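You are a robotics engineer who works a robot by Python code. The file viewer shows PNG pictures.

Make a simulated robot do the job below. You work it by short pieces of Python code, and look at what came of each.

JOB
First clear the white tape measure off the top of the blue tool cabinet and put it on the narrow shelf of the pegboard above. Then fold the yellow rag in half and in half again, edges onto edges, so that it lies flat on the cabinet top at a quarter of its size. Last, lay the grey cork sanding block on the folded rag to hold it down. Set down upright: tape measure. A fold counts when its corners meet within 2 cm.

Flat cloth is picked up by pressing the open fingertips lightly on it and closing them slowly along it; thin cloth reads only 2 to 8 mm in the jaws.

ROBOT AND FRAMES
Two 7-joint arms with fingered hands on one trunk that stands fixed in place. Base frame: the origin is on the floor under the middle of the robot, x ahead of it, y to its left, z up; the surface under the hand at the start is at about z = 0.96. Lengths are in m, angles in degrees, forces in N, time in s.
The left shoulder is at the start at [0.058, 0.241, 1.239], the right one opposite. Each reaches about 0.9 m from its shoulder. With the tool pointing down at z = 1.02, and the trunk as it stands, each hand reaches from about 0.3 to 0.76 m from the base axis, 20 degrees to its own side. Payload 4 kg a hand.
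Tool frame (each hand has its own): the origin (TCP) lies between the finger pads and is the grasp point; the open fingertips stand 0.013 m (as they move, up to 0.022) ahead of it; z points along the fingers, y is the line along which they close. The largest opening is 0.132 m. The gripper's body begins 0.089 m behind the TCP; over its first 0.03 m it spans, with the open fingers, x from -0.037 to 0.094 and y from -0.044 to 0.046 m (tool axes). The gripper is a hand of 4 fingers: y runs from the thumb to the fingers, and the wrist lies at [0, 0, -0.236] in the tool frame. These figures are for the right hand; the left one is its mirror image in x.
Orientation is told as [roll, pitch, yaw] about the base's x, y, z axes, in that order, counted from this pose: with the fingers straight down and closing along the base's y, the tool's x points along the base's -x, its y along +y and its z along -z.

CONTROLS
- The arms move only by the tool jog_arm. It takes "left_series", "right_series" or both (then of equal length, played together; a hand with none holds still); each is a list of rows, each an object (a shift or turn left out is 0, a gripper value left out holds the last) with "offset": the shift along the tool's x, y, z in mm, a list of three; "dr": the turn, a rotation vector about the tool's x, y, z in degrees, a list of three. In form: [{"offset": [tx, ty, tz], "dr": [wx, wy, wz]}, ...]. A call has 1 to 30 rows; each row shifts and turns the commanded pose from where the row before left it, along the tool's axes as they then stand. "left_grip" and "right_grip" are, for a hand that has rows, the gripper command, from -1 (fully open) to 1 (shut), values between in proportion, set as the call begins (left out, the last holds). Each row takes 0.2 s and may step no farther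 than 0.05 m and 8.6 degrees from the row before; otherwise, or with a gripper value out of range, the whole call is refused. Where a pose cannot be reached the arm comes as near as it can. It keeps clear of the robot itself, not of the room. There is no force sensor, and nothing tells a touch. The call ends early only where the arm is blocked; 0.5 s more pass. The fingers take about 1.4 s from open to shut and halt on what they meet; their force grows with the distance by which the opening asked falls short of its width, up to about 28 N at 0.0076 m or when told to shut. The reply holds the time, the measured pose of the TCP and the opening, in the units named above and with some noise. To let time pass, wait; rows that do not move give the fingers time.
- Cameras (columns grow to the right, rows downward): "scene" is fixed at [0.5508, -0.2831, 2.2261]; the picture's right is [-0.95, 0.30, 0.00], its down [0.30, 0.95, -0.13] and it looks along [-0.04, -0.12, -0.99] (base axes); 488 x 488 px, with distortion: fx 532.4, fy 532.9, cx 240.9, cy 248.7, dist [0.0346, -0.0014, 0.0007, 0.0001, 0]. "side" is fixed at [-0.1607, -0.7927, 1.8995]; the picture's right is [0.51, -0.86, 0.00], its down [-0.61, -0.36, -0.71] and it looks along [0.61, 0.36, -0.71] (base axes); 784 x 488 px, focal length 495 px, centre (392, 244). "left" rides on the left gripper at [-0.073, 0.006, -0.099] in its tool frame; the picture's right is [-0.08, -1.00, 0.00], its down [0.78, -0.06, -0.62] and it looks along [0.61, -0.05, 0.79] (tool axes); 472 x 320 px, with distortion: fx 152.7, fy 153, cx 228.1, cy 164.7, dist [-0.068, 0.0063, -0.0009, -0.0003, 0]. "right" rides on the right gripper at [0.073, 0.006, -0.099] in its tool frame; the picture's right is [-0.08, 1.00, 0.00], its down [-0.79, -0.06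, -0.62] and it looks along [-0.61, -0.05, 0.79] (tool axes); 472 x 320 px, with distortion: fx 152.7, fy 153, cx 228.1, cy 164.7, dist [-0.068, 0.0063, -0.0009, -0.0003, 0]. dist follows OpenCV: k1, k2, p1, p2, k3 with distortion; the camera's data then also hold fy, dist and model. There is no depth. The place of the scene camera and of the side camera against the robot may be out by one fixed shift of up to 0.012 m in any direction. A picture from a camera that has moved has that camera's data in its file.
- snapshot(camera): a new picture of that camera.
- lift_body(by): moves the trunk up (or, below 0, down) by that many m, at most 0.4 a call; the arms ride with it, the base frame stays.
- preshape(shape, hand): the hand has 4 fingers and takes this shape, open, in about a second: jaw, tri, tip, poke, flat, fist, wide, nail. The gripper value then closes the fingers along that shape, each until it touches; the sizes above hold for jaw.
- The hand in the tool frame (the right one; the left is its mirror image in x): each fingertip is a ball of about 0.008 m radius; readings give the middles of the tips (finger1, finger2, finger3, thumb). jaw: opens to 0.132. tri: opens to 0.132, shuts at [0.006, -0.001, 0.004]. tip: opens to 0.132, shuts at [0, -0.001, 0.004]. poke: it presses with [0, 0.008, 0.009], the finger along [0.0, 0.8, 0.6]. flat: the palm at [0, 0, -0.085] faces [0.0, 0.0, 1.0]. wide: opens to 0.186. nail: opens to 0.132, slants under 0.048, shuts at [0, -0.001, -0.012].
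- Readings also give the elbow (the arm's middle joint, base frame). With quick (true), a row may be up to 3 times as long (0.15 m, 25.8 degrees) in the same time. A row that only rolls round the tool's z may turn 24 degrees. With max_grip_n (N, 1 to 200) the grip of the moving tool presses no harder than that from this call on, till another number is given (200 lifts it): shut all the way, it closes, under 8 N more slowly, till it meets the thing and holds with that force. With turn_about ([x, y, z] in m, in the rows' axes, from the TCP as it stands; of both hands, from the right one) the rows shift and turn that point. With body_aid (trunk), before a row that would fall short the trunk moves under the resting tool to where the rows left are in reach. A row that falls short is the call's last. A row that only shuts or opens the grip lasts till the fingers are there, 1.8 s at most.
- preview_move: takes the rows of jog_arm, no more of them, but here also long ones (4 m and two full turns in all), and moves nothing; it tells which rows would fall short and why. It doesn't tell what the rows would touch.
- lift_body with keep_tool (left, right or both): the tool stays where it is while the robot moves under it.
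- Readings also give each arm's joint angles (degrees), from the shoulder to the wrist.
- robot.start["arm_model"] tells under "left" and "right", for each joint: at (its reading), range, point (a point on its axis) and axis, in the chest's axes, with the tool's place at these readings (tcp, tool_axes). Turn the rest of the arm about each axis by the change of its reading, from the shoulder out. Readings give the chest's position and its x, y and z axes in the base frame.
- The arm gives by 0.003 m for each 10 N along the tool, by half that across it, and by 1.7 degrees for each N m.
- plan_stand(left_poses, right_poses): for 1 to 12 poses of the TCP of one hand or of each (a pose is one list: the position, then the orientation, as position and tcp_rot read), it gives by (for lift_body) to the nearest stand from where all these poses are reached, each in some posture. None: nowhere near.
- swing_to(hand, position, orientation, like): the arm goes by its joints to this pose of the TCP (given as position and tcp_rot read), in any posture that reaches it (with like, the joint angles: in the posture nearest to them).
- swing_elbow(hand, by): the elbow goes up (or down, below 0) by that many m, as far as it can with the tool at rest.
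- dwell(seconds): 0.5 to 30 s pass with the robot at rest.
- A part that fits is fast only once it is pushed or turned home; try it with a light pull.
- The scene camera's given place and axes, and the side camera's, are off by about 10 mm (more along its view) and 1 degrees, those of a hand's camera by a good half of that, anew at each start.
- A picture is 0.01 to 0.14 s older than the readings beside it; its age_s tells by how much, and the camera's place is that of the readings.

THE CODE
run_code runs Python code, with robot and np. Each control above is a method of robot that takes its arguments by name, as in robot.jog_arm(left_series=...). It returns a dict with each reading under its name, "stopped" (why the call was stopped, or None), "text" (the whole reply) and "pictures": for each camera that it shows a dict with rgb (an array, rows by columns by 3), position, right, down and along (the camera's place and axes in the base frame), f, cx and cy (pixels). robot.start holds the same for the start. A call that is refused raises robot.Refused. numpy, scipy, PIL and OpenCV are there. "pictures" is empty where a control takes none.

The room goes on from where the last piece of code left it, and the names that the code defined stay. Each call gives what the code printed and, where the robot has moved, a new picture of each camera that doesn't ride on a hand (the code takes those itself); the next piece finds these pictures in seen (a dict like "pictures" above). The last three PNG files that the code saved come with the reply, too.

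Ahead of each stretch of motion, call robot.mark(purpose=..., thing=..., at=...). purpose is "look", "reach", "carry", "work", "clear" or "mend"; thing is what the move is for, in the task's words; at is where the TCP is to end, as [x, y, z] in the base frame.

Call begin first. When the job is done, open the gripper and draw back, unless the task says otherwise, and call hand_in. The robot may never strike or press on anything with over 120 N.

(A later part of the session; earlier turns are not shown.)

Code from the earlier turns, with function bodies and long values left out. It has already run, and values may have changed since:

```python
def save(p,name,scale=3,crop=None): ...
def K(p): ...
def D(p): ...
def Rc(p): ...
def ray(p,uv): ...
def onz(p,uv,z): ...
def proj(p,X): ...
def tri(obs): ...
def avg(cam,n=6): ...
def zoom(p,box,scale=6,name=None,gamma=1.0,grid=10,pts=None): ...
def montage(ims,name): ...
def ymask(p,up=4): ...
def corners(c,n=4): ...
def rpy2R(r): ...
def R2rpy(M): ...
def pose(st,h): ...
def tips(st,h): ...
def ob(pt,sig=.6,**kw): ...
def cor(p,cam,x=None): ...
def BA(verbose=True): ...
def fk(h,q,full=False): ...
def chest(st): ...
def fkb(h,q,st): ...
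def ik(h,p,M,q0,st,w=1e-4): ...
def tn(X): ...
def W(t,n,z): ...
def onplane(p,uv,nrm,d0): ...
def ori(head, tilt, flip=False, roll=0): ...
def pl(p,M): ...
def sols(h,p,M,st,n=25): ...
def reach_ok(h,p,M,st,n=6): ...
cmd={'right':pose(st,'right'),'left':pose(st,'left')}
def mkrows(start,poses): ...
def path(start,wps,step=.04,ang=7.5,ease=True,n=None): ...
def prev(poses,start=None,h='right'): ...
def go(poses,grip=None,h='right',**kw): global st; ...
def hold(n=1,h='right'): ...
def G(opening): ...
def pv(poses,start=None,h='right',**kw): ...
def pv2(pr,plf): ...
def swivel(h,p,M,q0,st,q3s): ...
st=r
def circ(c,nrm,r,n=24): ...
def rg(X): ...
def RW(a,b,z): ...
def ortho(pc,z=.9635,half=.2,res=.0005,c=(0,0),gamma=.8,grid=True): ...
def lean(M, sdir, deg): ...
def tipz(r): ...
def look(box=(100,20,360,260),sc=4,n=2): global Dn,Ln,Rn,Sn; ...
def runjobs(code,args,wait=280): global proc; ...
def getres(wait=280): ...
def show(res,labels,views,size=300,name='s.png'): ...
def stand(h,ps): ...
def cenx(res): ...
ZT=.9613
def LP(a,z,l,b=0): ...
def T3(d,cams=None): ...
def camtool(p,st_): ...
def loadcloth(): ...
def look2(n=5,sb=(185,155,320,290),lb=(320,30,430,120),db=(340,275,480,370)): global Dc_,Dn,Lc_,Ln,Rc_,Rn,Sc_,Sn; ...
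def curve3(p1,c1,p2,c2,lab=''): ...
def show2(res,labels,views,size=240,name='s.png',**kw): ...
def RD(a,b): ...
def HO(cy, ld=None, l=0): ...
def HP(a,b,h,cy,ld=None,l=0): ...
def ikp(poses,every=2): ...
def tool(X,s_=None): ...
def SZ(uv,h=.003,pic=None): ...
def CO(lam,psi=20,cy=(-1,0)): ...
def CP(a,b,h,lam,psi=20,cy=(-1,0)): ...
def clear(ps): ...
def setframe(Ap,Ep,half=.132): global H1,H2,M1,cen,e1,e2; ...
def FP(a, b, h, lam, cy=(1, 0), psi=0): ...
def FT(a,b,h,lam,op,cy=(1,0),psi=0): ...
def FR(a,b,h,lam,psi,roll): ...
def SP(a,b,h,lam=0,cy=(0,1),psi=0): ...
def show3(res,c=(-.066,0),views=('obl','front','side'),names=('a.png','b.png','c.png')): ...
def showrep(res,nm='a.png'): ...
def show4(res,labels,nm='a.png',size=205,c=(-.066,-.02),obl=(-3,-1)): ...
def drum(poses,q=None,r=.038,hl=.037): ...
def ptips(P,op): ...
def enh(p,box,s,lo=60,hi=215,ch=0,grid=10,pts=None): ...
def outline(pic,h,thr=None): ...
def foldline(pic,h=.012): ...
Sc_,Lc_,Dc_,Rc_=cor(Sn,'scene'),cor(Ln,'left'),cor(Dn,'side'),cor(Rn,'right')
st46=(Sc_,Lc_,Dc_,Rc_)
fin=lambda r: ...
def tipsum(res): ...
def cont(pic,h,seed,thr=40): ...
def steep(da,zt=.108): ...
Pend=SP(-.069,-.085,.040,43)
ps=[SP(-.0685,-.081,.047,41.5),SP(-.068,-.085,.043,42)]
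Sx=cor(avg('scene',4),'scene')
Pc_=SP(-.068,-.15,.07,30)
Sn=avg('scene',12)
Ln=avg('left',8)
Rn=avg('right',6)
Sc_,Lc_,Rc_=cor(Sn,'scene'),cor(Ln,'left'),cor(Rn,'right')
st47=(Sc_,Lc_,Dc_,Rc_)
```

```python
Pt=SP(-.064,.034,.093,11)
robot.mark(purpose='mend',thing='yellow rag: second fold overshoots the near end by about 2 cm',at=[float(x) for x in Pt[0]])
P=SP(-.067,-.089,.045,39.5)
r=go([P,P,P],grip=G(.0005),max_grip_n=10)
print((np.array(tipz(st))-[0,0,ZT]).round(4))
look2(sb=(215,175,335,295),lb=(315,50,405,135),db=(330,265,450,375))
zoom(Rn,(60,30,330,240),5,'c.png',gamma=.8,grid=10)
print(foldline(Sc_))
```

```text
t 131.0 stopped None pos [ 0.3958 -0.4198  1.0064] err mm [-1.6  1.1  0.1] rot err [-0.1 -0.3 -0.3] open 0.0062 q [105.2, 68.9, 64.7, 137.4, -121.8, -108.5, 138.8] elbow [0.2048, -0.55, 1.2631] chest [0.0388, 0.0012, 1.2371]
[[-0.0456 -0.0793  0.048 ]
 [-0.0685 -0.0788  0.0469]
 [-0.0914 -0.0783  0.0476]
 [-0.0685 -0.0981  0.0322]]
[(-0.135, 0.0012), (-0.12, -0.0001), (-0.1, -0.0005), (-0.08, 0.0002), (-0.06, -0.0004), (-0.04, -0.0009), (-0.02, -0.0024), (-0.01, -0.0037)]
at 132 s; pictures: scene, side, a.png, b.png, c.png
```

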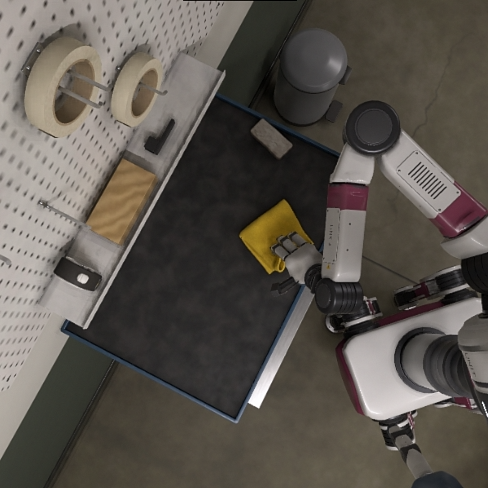

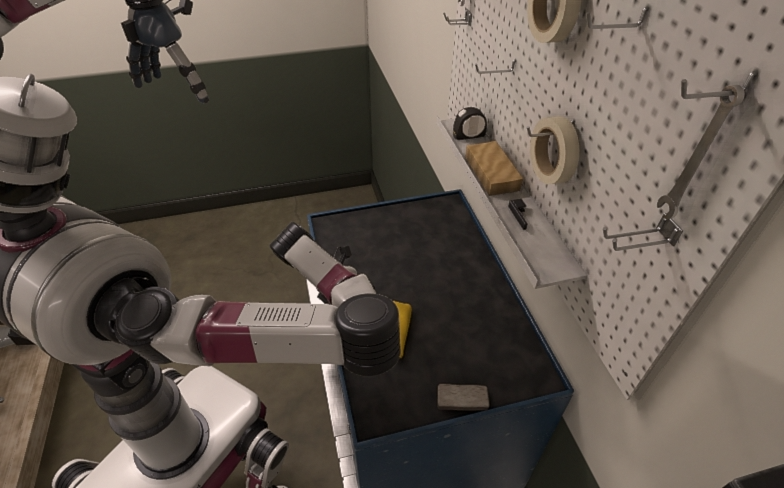

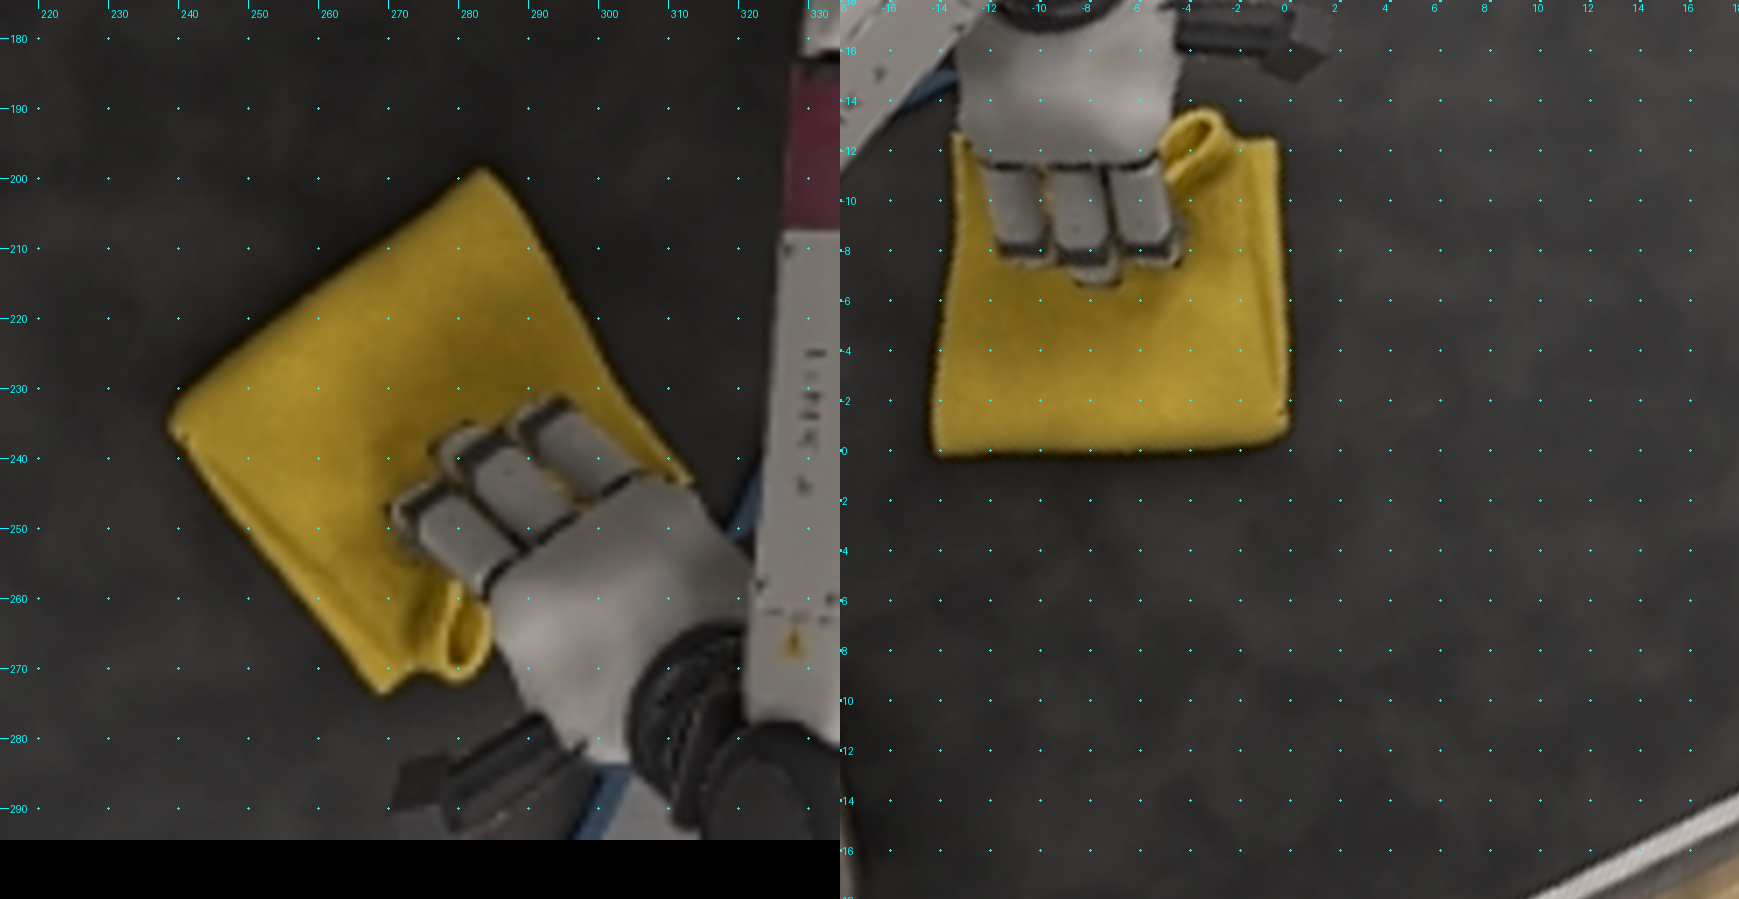

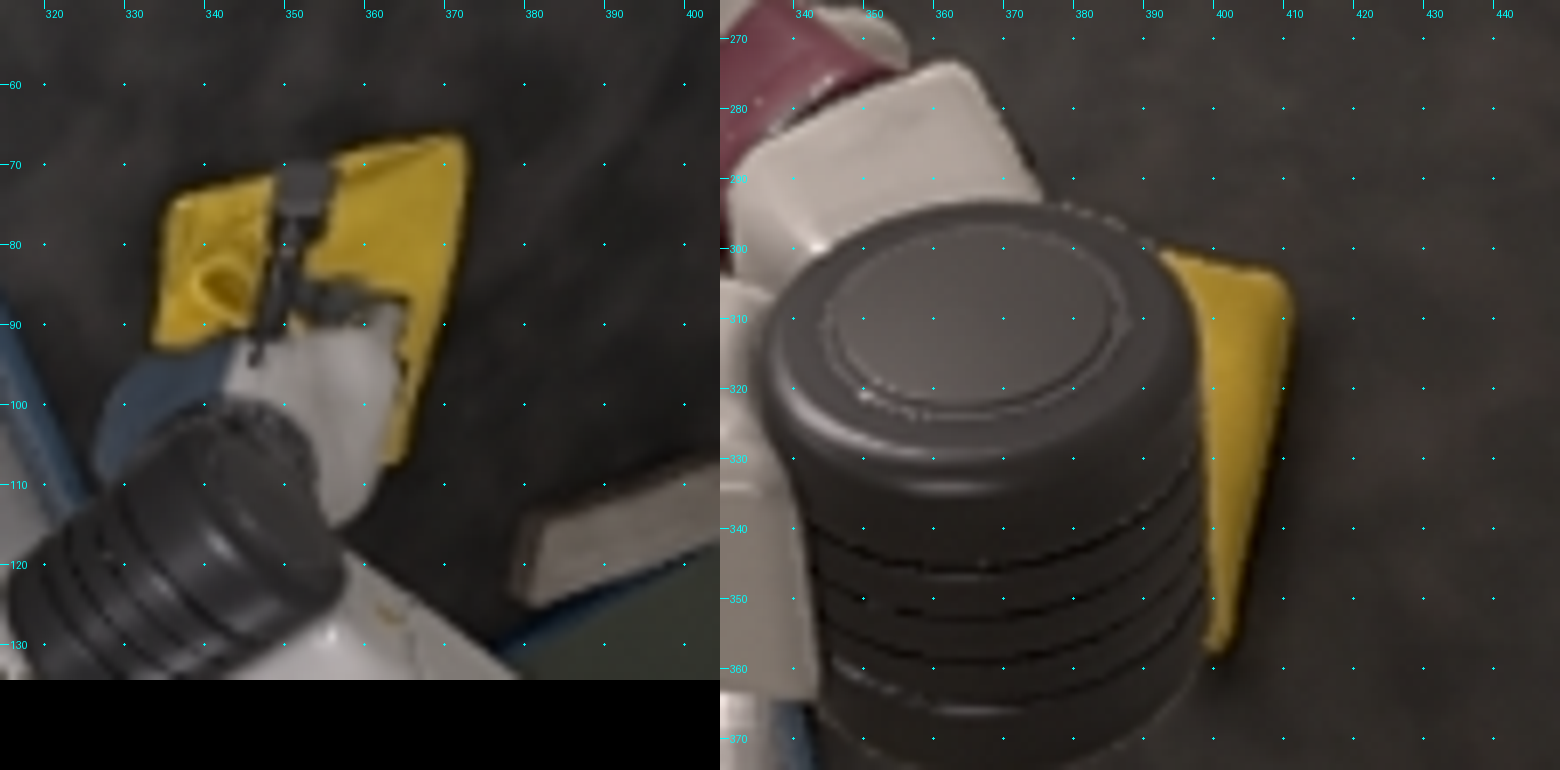

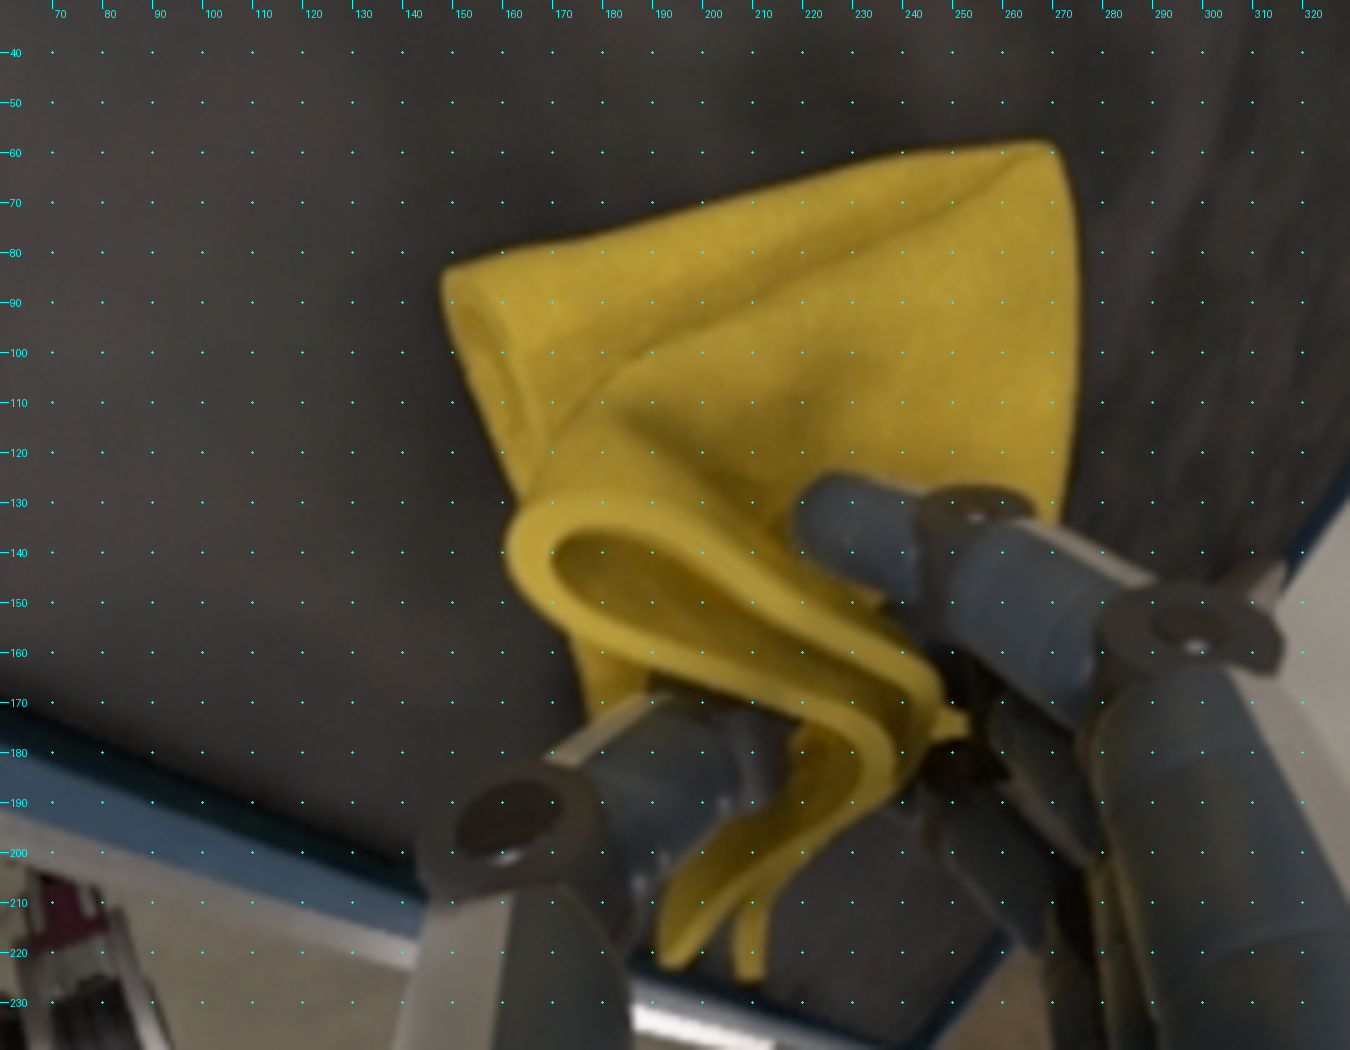

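```python
Pt=SP(-.063,.032,.087,12)
ps=path(cmd['right'],[SP(-.067,-.075,.061,37),SP(-.066,-.048,.084,31),SP(-.065,-.012,.097,23),SP(-.064,.016,.094,16),Pt],step=.02,ang=5)
print(len(ps),pv(ps))
r=go(ps)
print((np.array(tipz(st))-[0,0,ZT]).round(4))
look2(sb=(205,165,325,285),lb=(315,50,415,135),db=(360,255,460,375))
zoom(Rn,(60,30,330,240),5,'c.png',gamma=.8,grid=10)
```

```text
10 every row is in reach
t 134.3 stopped None pos [ 0.4372 -0.5348  1.0487] err mm [-1.3  0.   0.4] rot err [-0.  -0.2 -0.1] open 0.0001 q [116.5, 84.5, 70.7, 107.4, -98.4, -95.1, 93.7] elbow [0.1178, -0.5797, 1.251] chest [0.0387, 0.0011, 1.2371]
[[-0.0413  0.0304  0.0837]
 [-0.0639  0.0421  0.0823]
 [-0.0874  0.0295  0.0843]
 [-0.0646  0.0229  0.0803]]
at 134 s; pictures: scene, side, a.png, b.png, c.png
```

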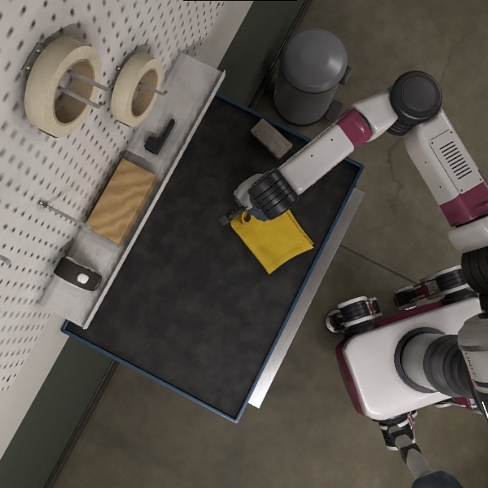

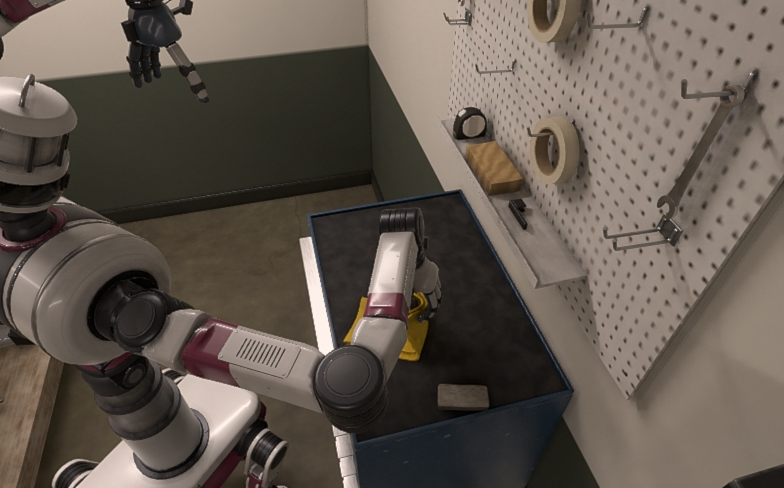

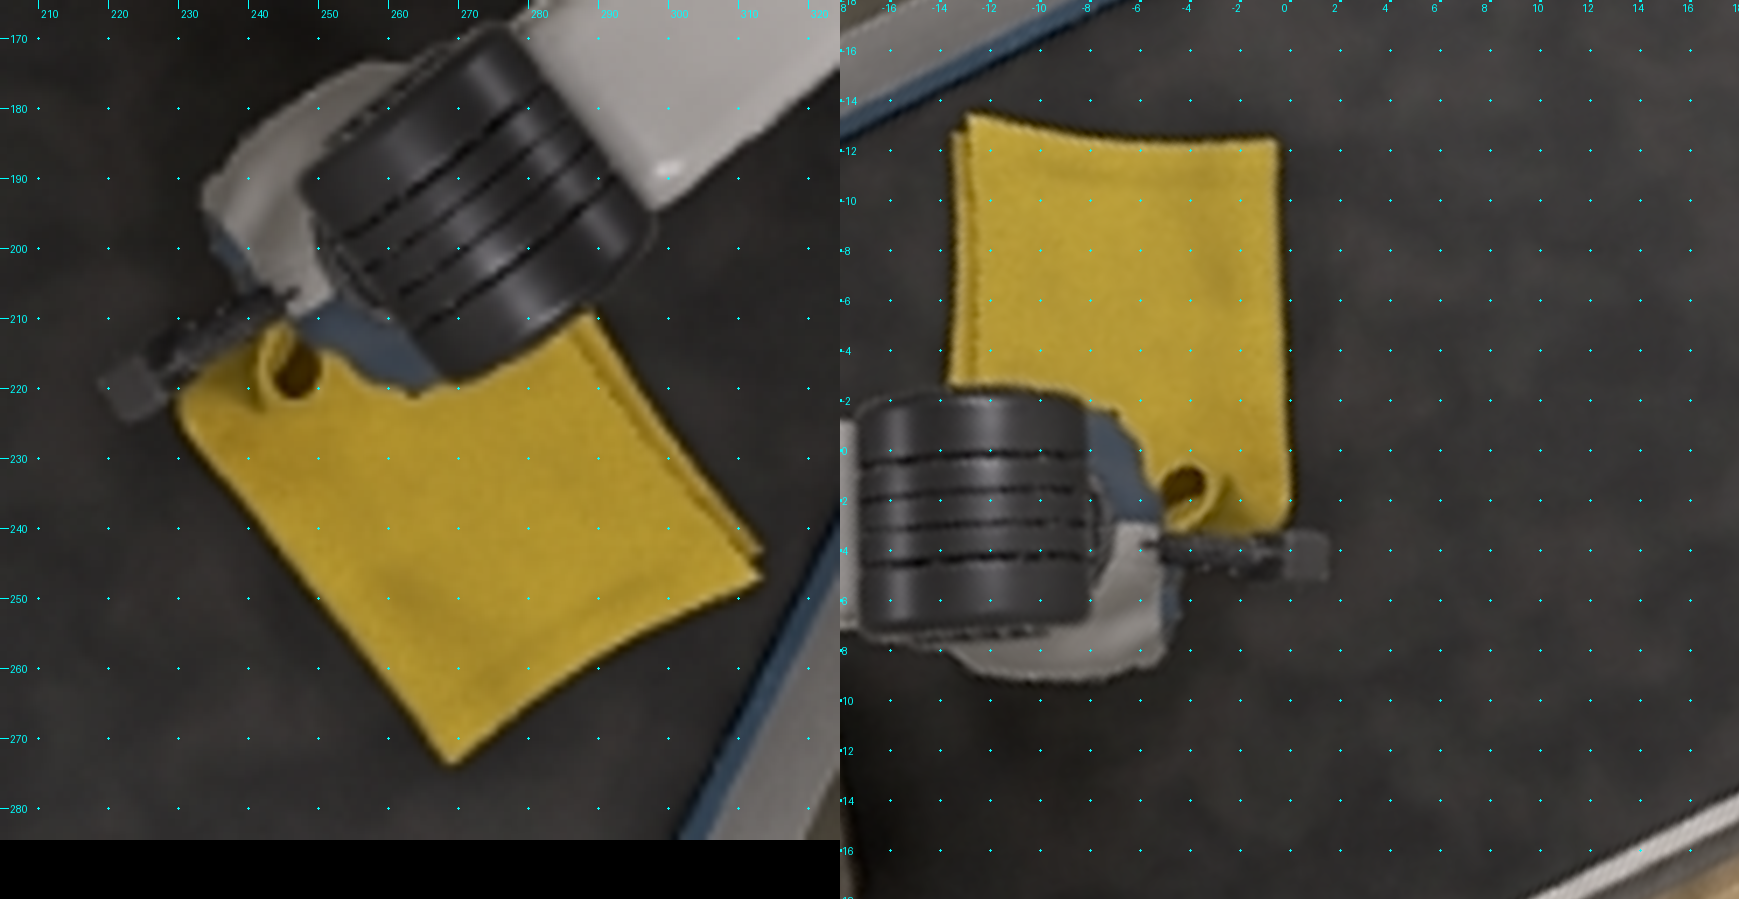

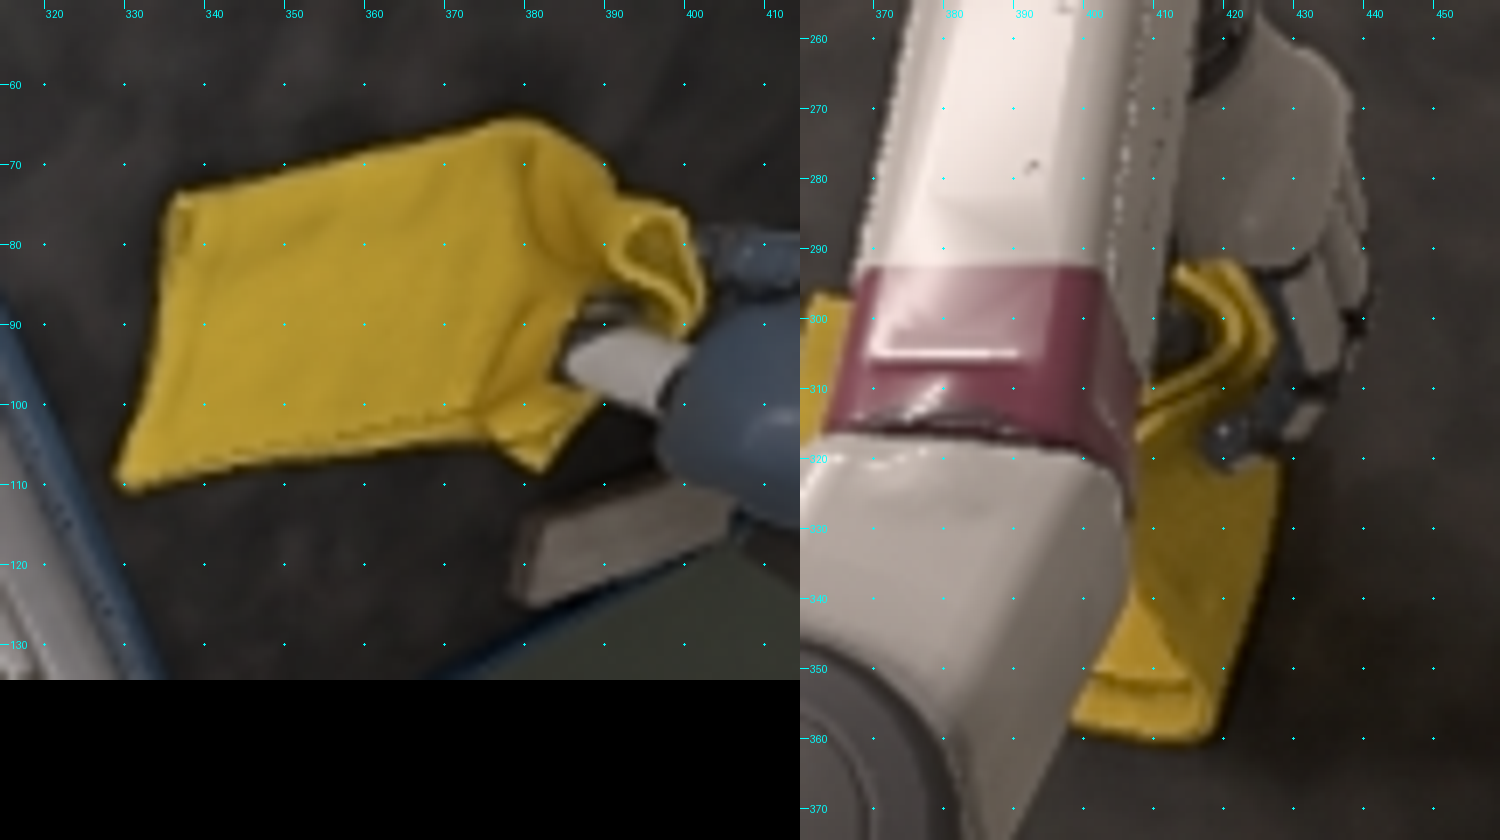

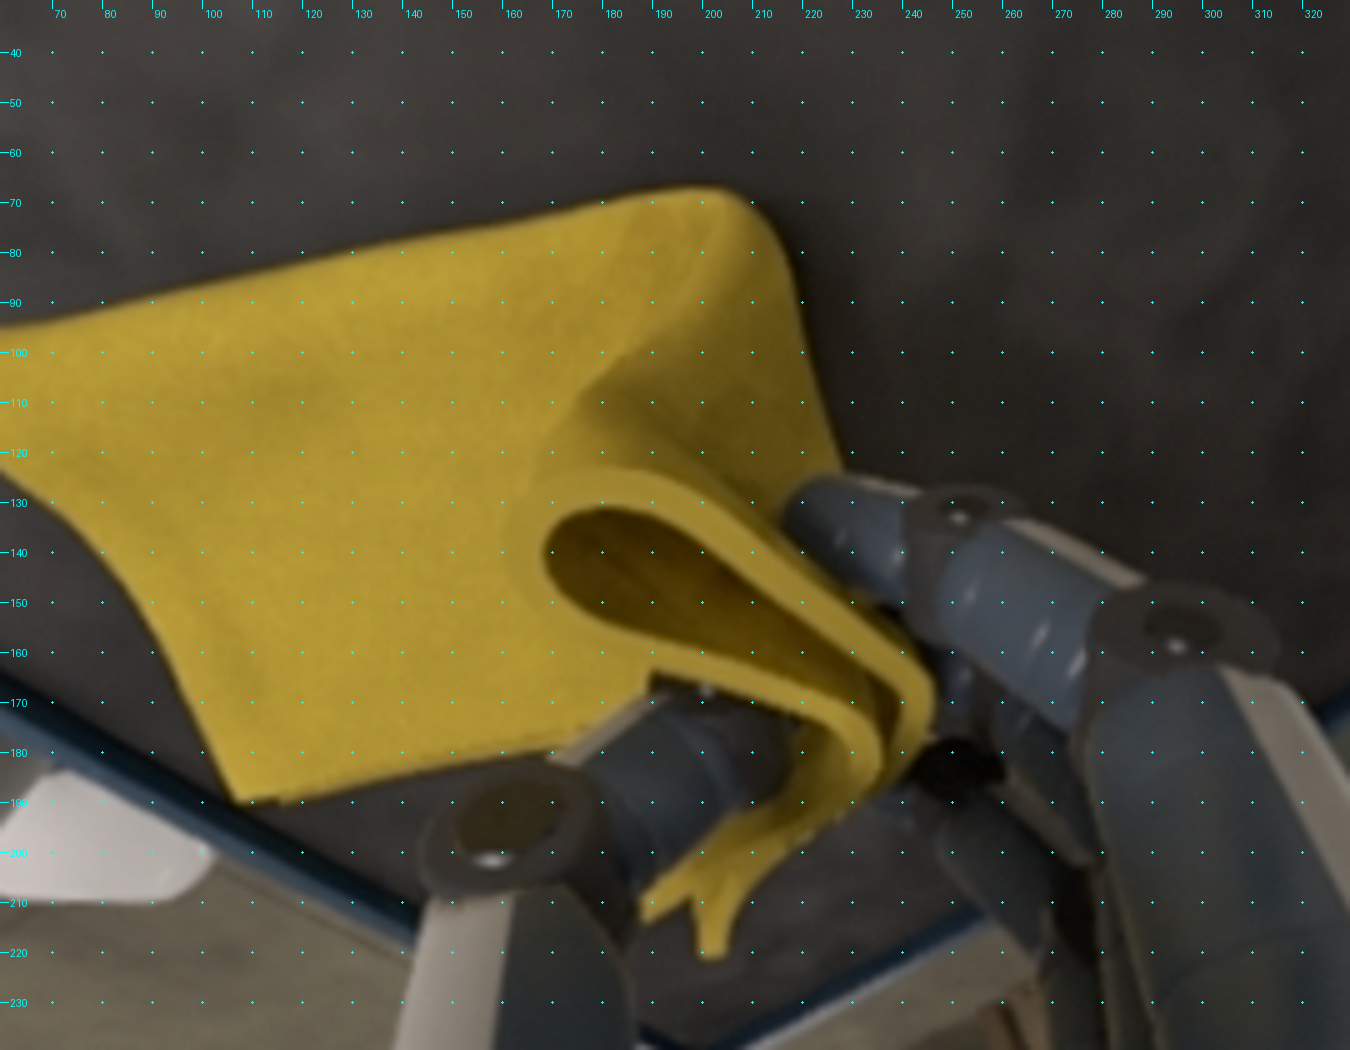

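```python
o=T3({'kink':((230,222.5),(379.5,64.6),None,(202,67.5))},(Sc_,Lc_,Dc_,Rc_))
Pend=SP(-.068,-.075,.042,42)
robot.mark(purpose='work',thing='yellow rag: second fold, far end onto near end',at=[float(x) for x in Pend[0]])
ps=path(cmd['right'],[SP(-.064,.020,.099,15),SP(-.065,.006,.105,19)],step=.012,ang=4)
print(len(ps))
r=go(ps)
print((np.array(tipz(st))-[0,0,ZT]).round(4))
look2(sb=(205,165,325,285),lb=(315,50,415,135),db=(360,255,460,375))
zoom(Rn,(60,30,330,240),5,'c.png',gamma=.8,grid=10)
```

```text
kink [-0.0033  0.0255  0.0047] [[1.0, 1.5], [0.0, 0.6], [3.8, -2.2]]
5
t 135.6 stopped None pos [ 0.4272 -0.5106  1.066 ] err mm [-1.4  0.1 -0.3] rot err [0.  0.2 0.2] open 0.0001 q [118.3, 83.8, 71.0, 116.3, -103.0, -99.9, 101.8] elbow [0.1207, -0.5807, 1.2574] chest [0.0388, 0.0012, 1.2371]
[[-0.0434  0.0047  0.1008]
 [-0.0666  0.0172  0.1007]
 [-0.0895  0.0039  0.1016]
 [-0.0667 -0.0023  0.0966]]
at 136 s; pictures: scene, side, a.png, b.png, c.png
```

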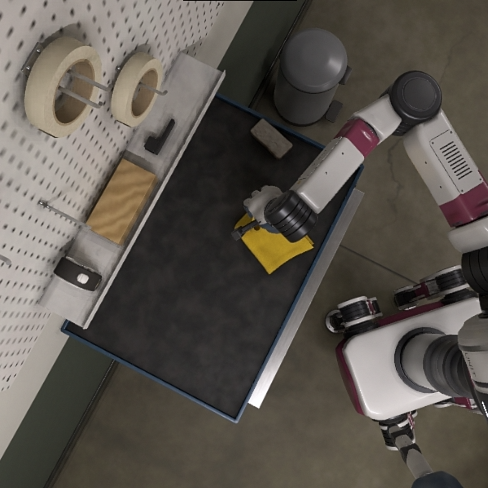

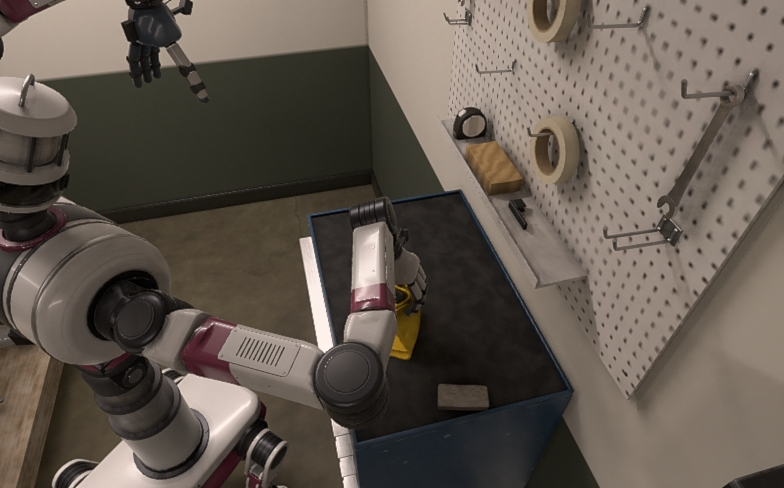

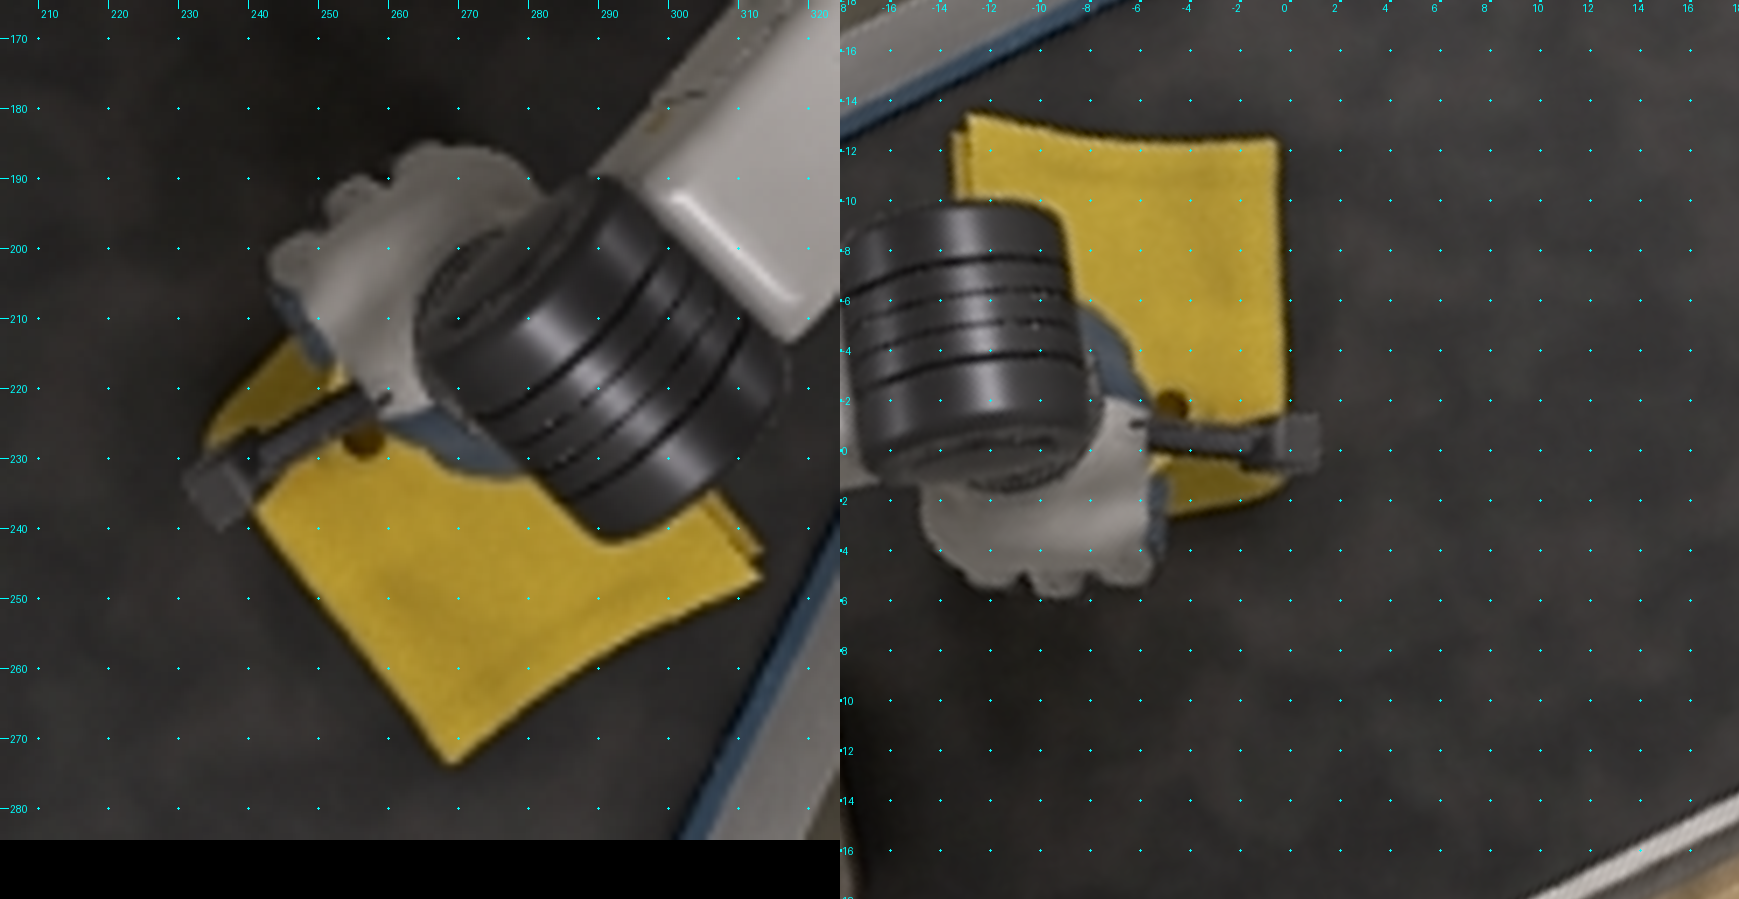

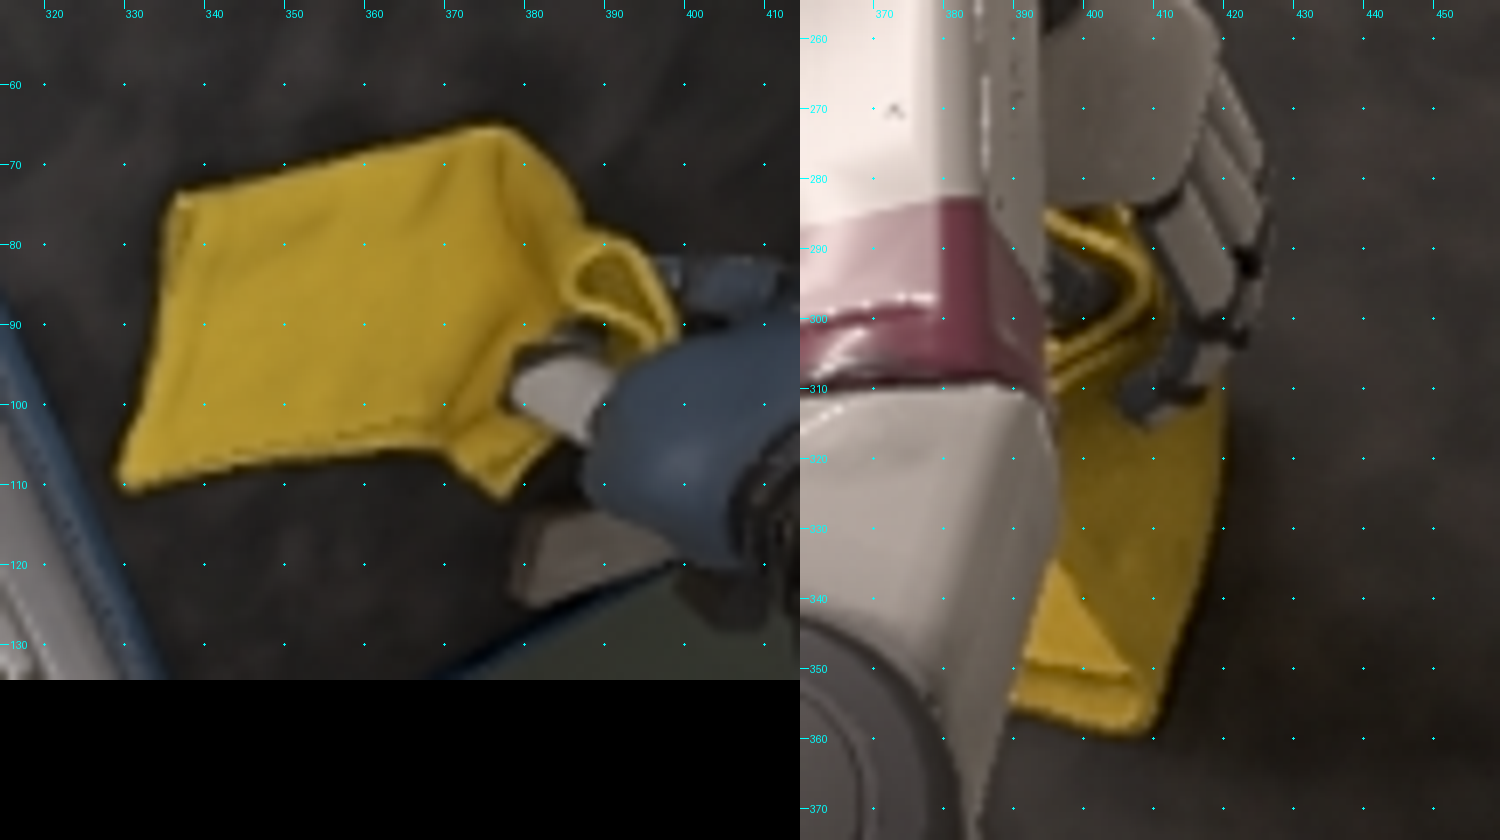

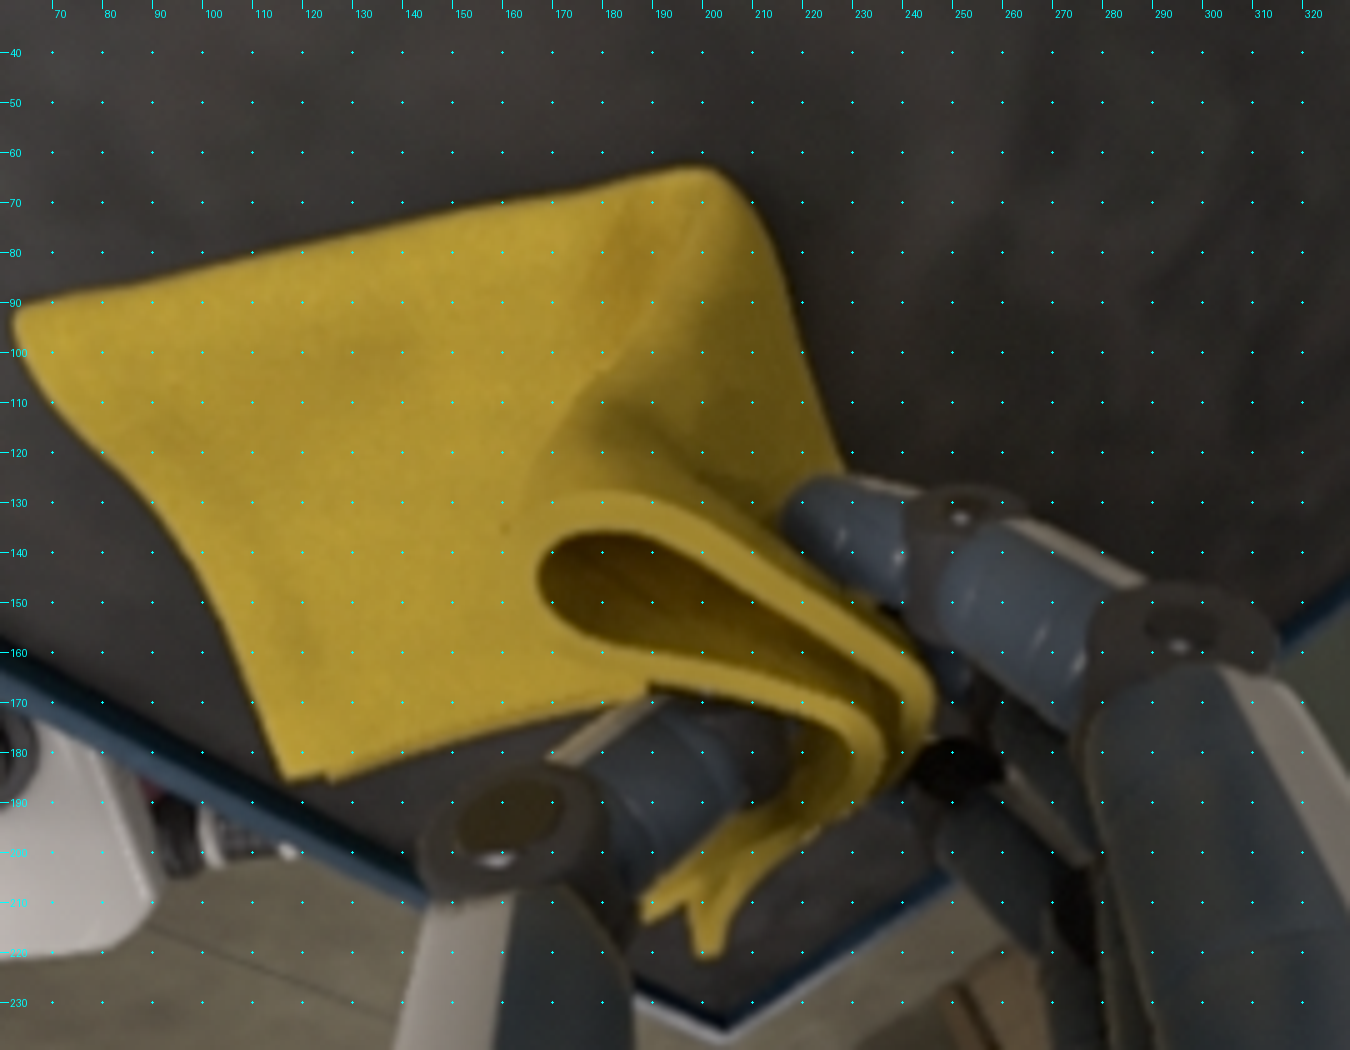

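```python
o=T3({'kink':(None,(376.5,65.3),None,(200.5,63.5))},(Sc_,Lc_,Dc_,Rc_))
print(SZ((376.5,65.3),.007,Lc_),SZ((372,66),.007,Lc_),SZ((200.5,63.5),.007,Rc_))
for uv in [(420.5,313),(420,322),(418,333),(414,344),(410.5,357)]: print('D',uv,SZ(uv,.012,Dc_))
print(foldline(Sc_))
```

```text
kink [-0.0023  0.0074  0.0121] [[-0.3, 0.7], [0.2, -2.2]]
[-0.0015  0.0122  0.007 ] [-0.0011 -0.0036  0.007 ] [-0.0046  0.0078  0.007 ]
D (420.5, 313) [-0.0192  0.0207  0.012 ]
D (420, 322) [-0.0444  0.0241  0.012 ]
D (418, 333) [-0.0749  0.0251  0.012 ]
D (414, 344) [-0.1052  0.0217  0.012 ]
D (410.5, 357) [-0.139   0.0205  0.012 ]
[(-0.135, -0.1032), (-0.12, -0.1002), (-0.1, -0.0966), (-0.08, -0.0568), (-0.06, -0.027), (-0.04, -0.0127), (-0.02, -0.0103), (-0.01, -0.0127)]
at 136 s; pictures: none, as the robot has not moved
```

```python
ps=path(cmd['right'],[SP(-.0665,-.008,.1095,23)],step=.008,ang=3,ease=False)
r=go(ps)
print((np.array(tipz(st))-[0,0,ZT]).round(4))
look2(sb=(205,165,325,285),lb=(315,50,415,135),db=(360,255,460,375))
zoom(Rn,(60,30,330,240),5,'c.png',gamma=.8,grid=10)
def dline(pic,h=.012):
    a=np.asarray(pic['rgb'],float);y=(a[...,0]+a[...,1])/2-a[...,2];out=[]
    for v in range(308,360,7):
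        row=y[v,380:445];i=np.nonzero(row>28)[0]
        if len(i):
            k=i.max();u=380+k+(row[k]-28)/(row[k]-row[k+1]);out.append(SZ((u,v),h,pic)[:2].tolist())
    return out
print(dline(Dc_));print(dline(st47[2]))
```

```text
t 136.9 stopped None pos [ 0.4234 -0.4971  1.0711] err mm [0.6 0.7 0.3] rot err [-0.1  0.3 -0. ] open 0.0001 q [118.6, 82.8, 70.7, 120.8, -105.5, -102.0, 106.5] elbow [0.1281, -0.5785, 1.2612] chest [0.0389, 0.0012, 1.2371]
[[-0.0428 -0.009   0.1058]
 [-0.0661  0.0035  0.1066]
 [-0.0889 -0.0099  0.1066]
 [-0.0662 -0.0157  0.1012]]
[[-0.0064, 0.0115], [-0.0262, 0.0153], [-0.0459, 0.0175], [-0.0654, 0.0182], [-0.0847, 0.0178], [-0.1037, 0.0164], [-0.1225, 0.0144], [-0.1405, 0.0139]]
[[-0.0095, -0.0022], [-0.0297, -0.0001], [-0.0496, 0.0009], [-0.0691, 0.0015], [-0.0883, 0.0013], [-0.107, 0.0014], [-0.1251, 0.0026], [-0.1431, 0.0022]]
at 137 s; pictures: scene, side, a.png, b.png, c.png
```

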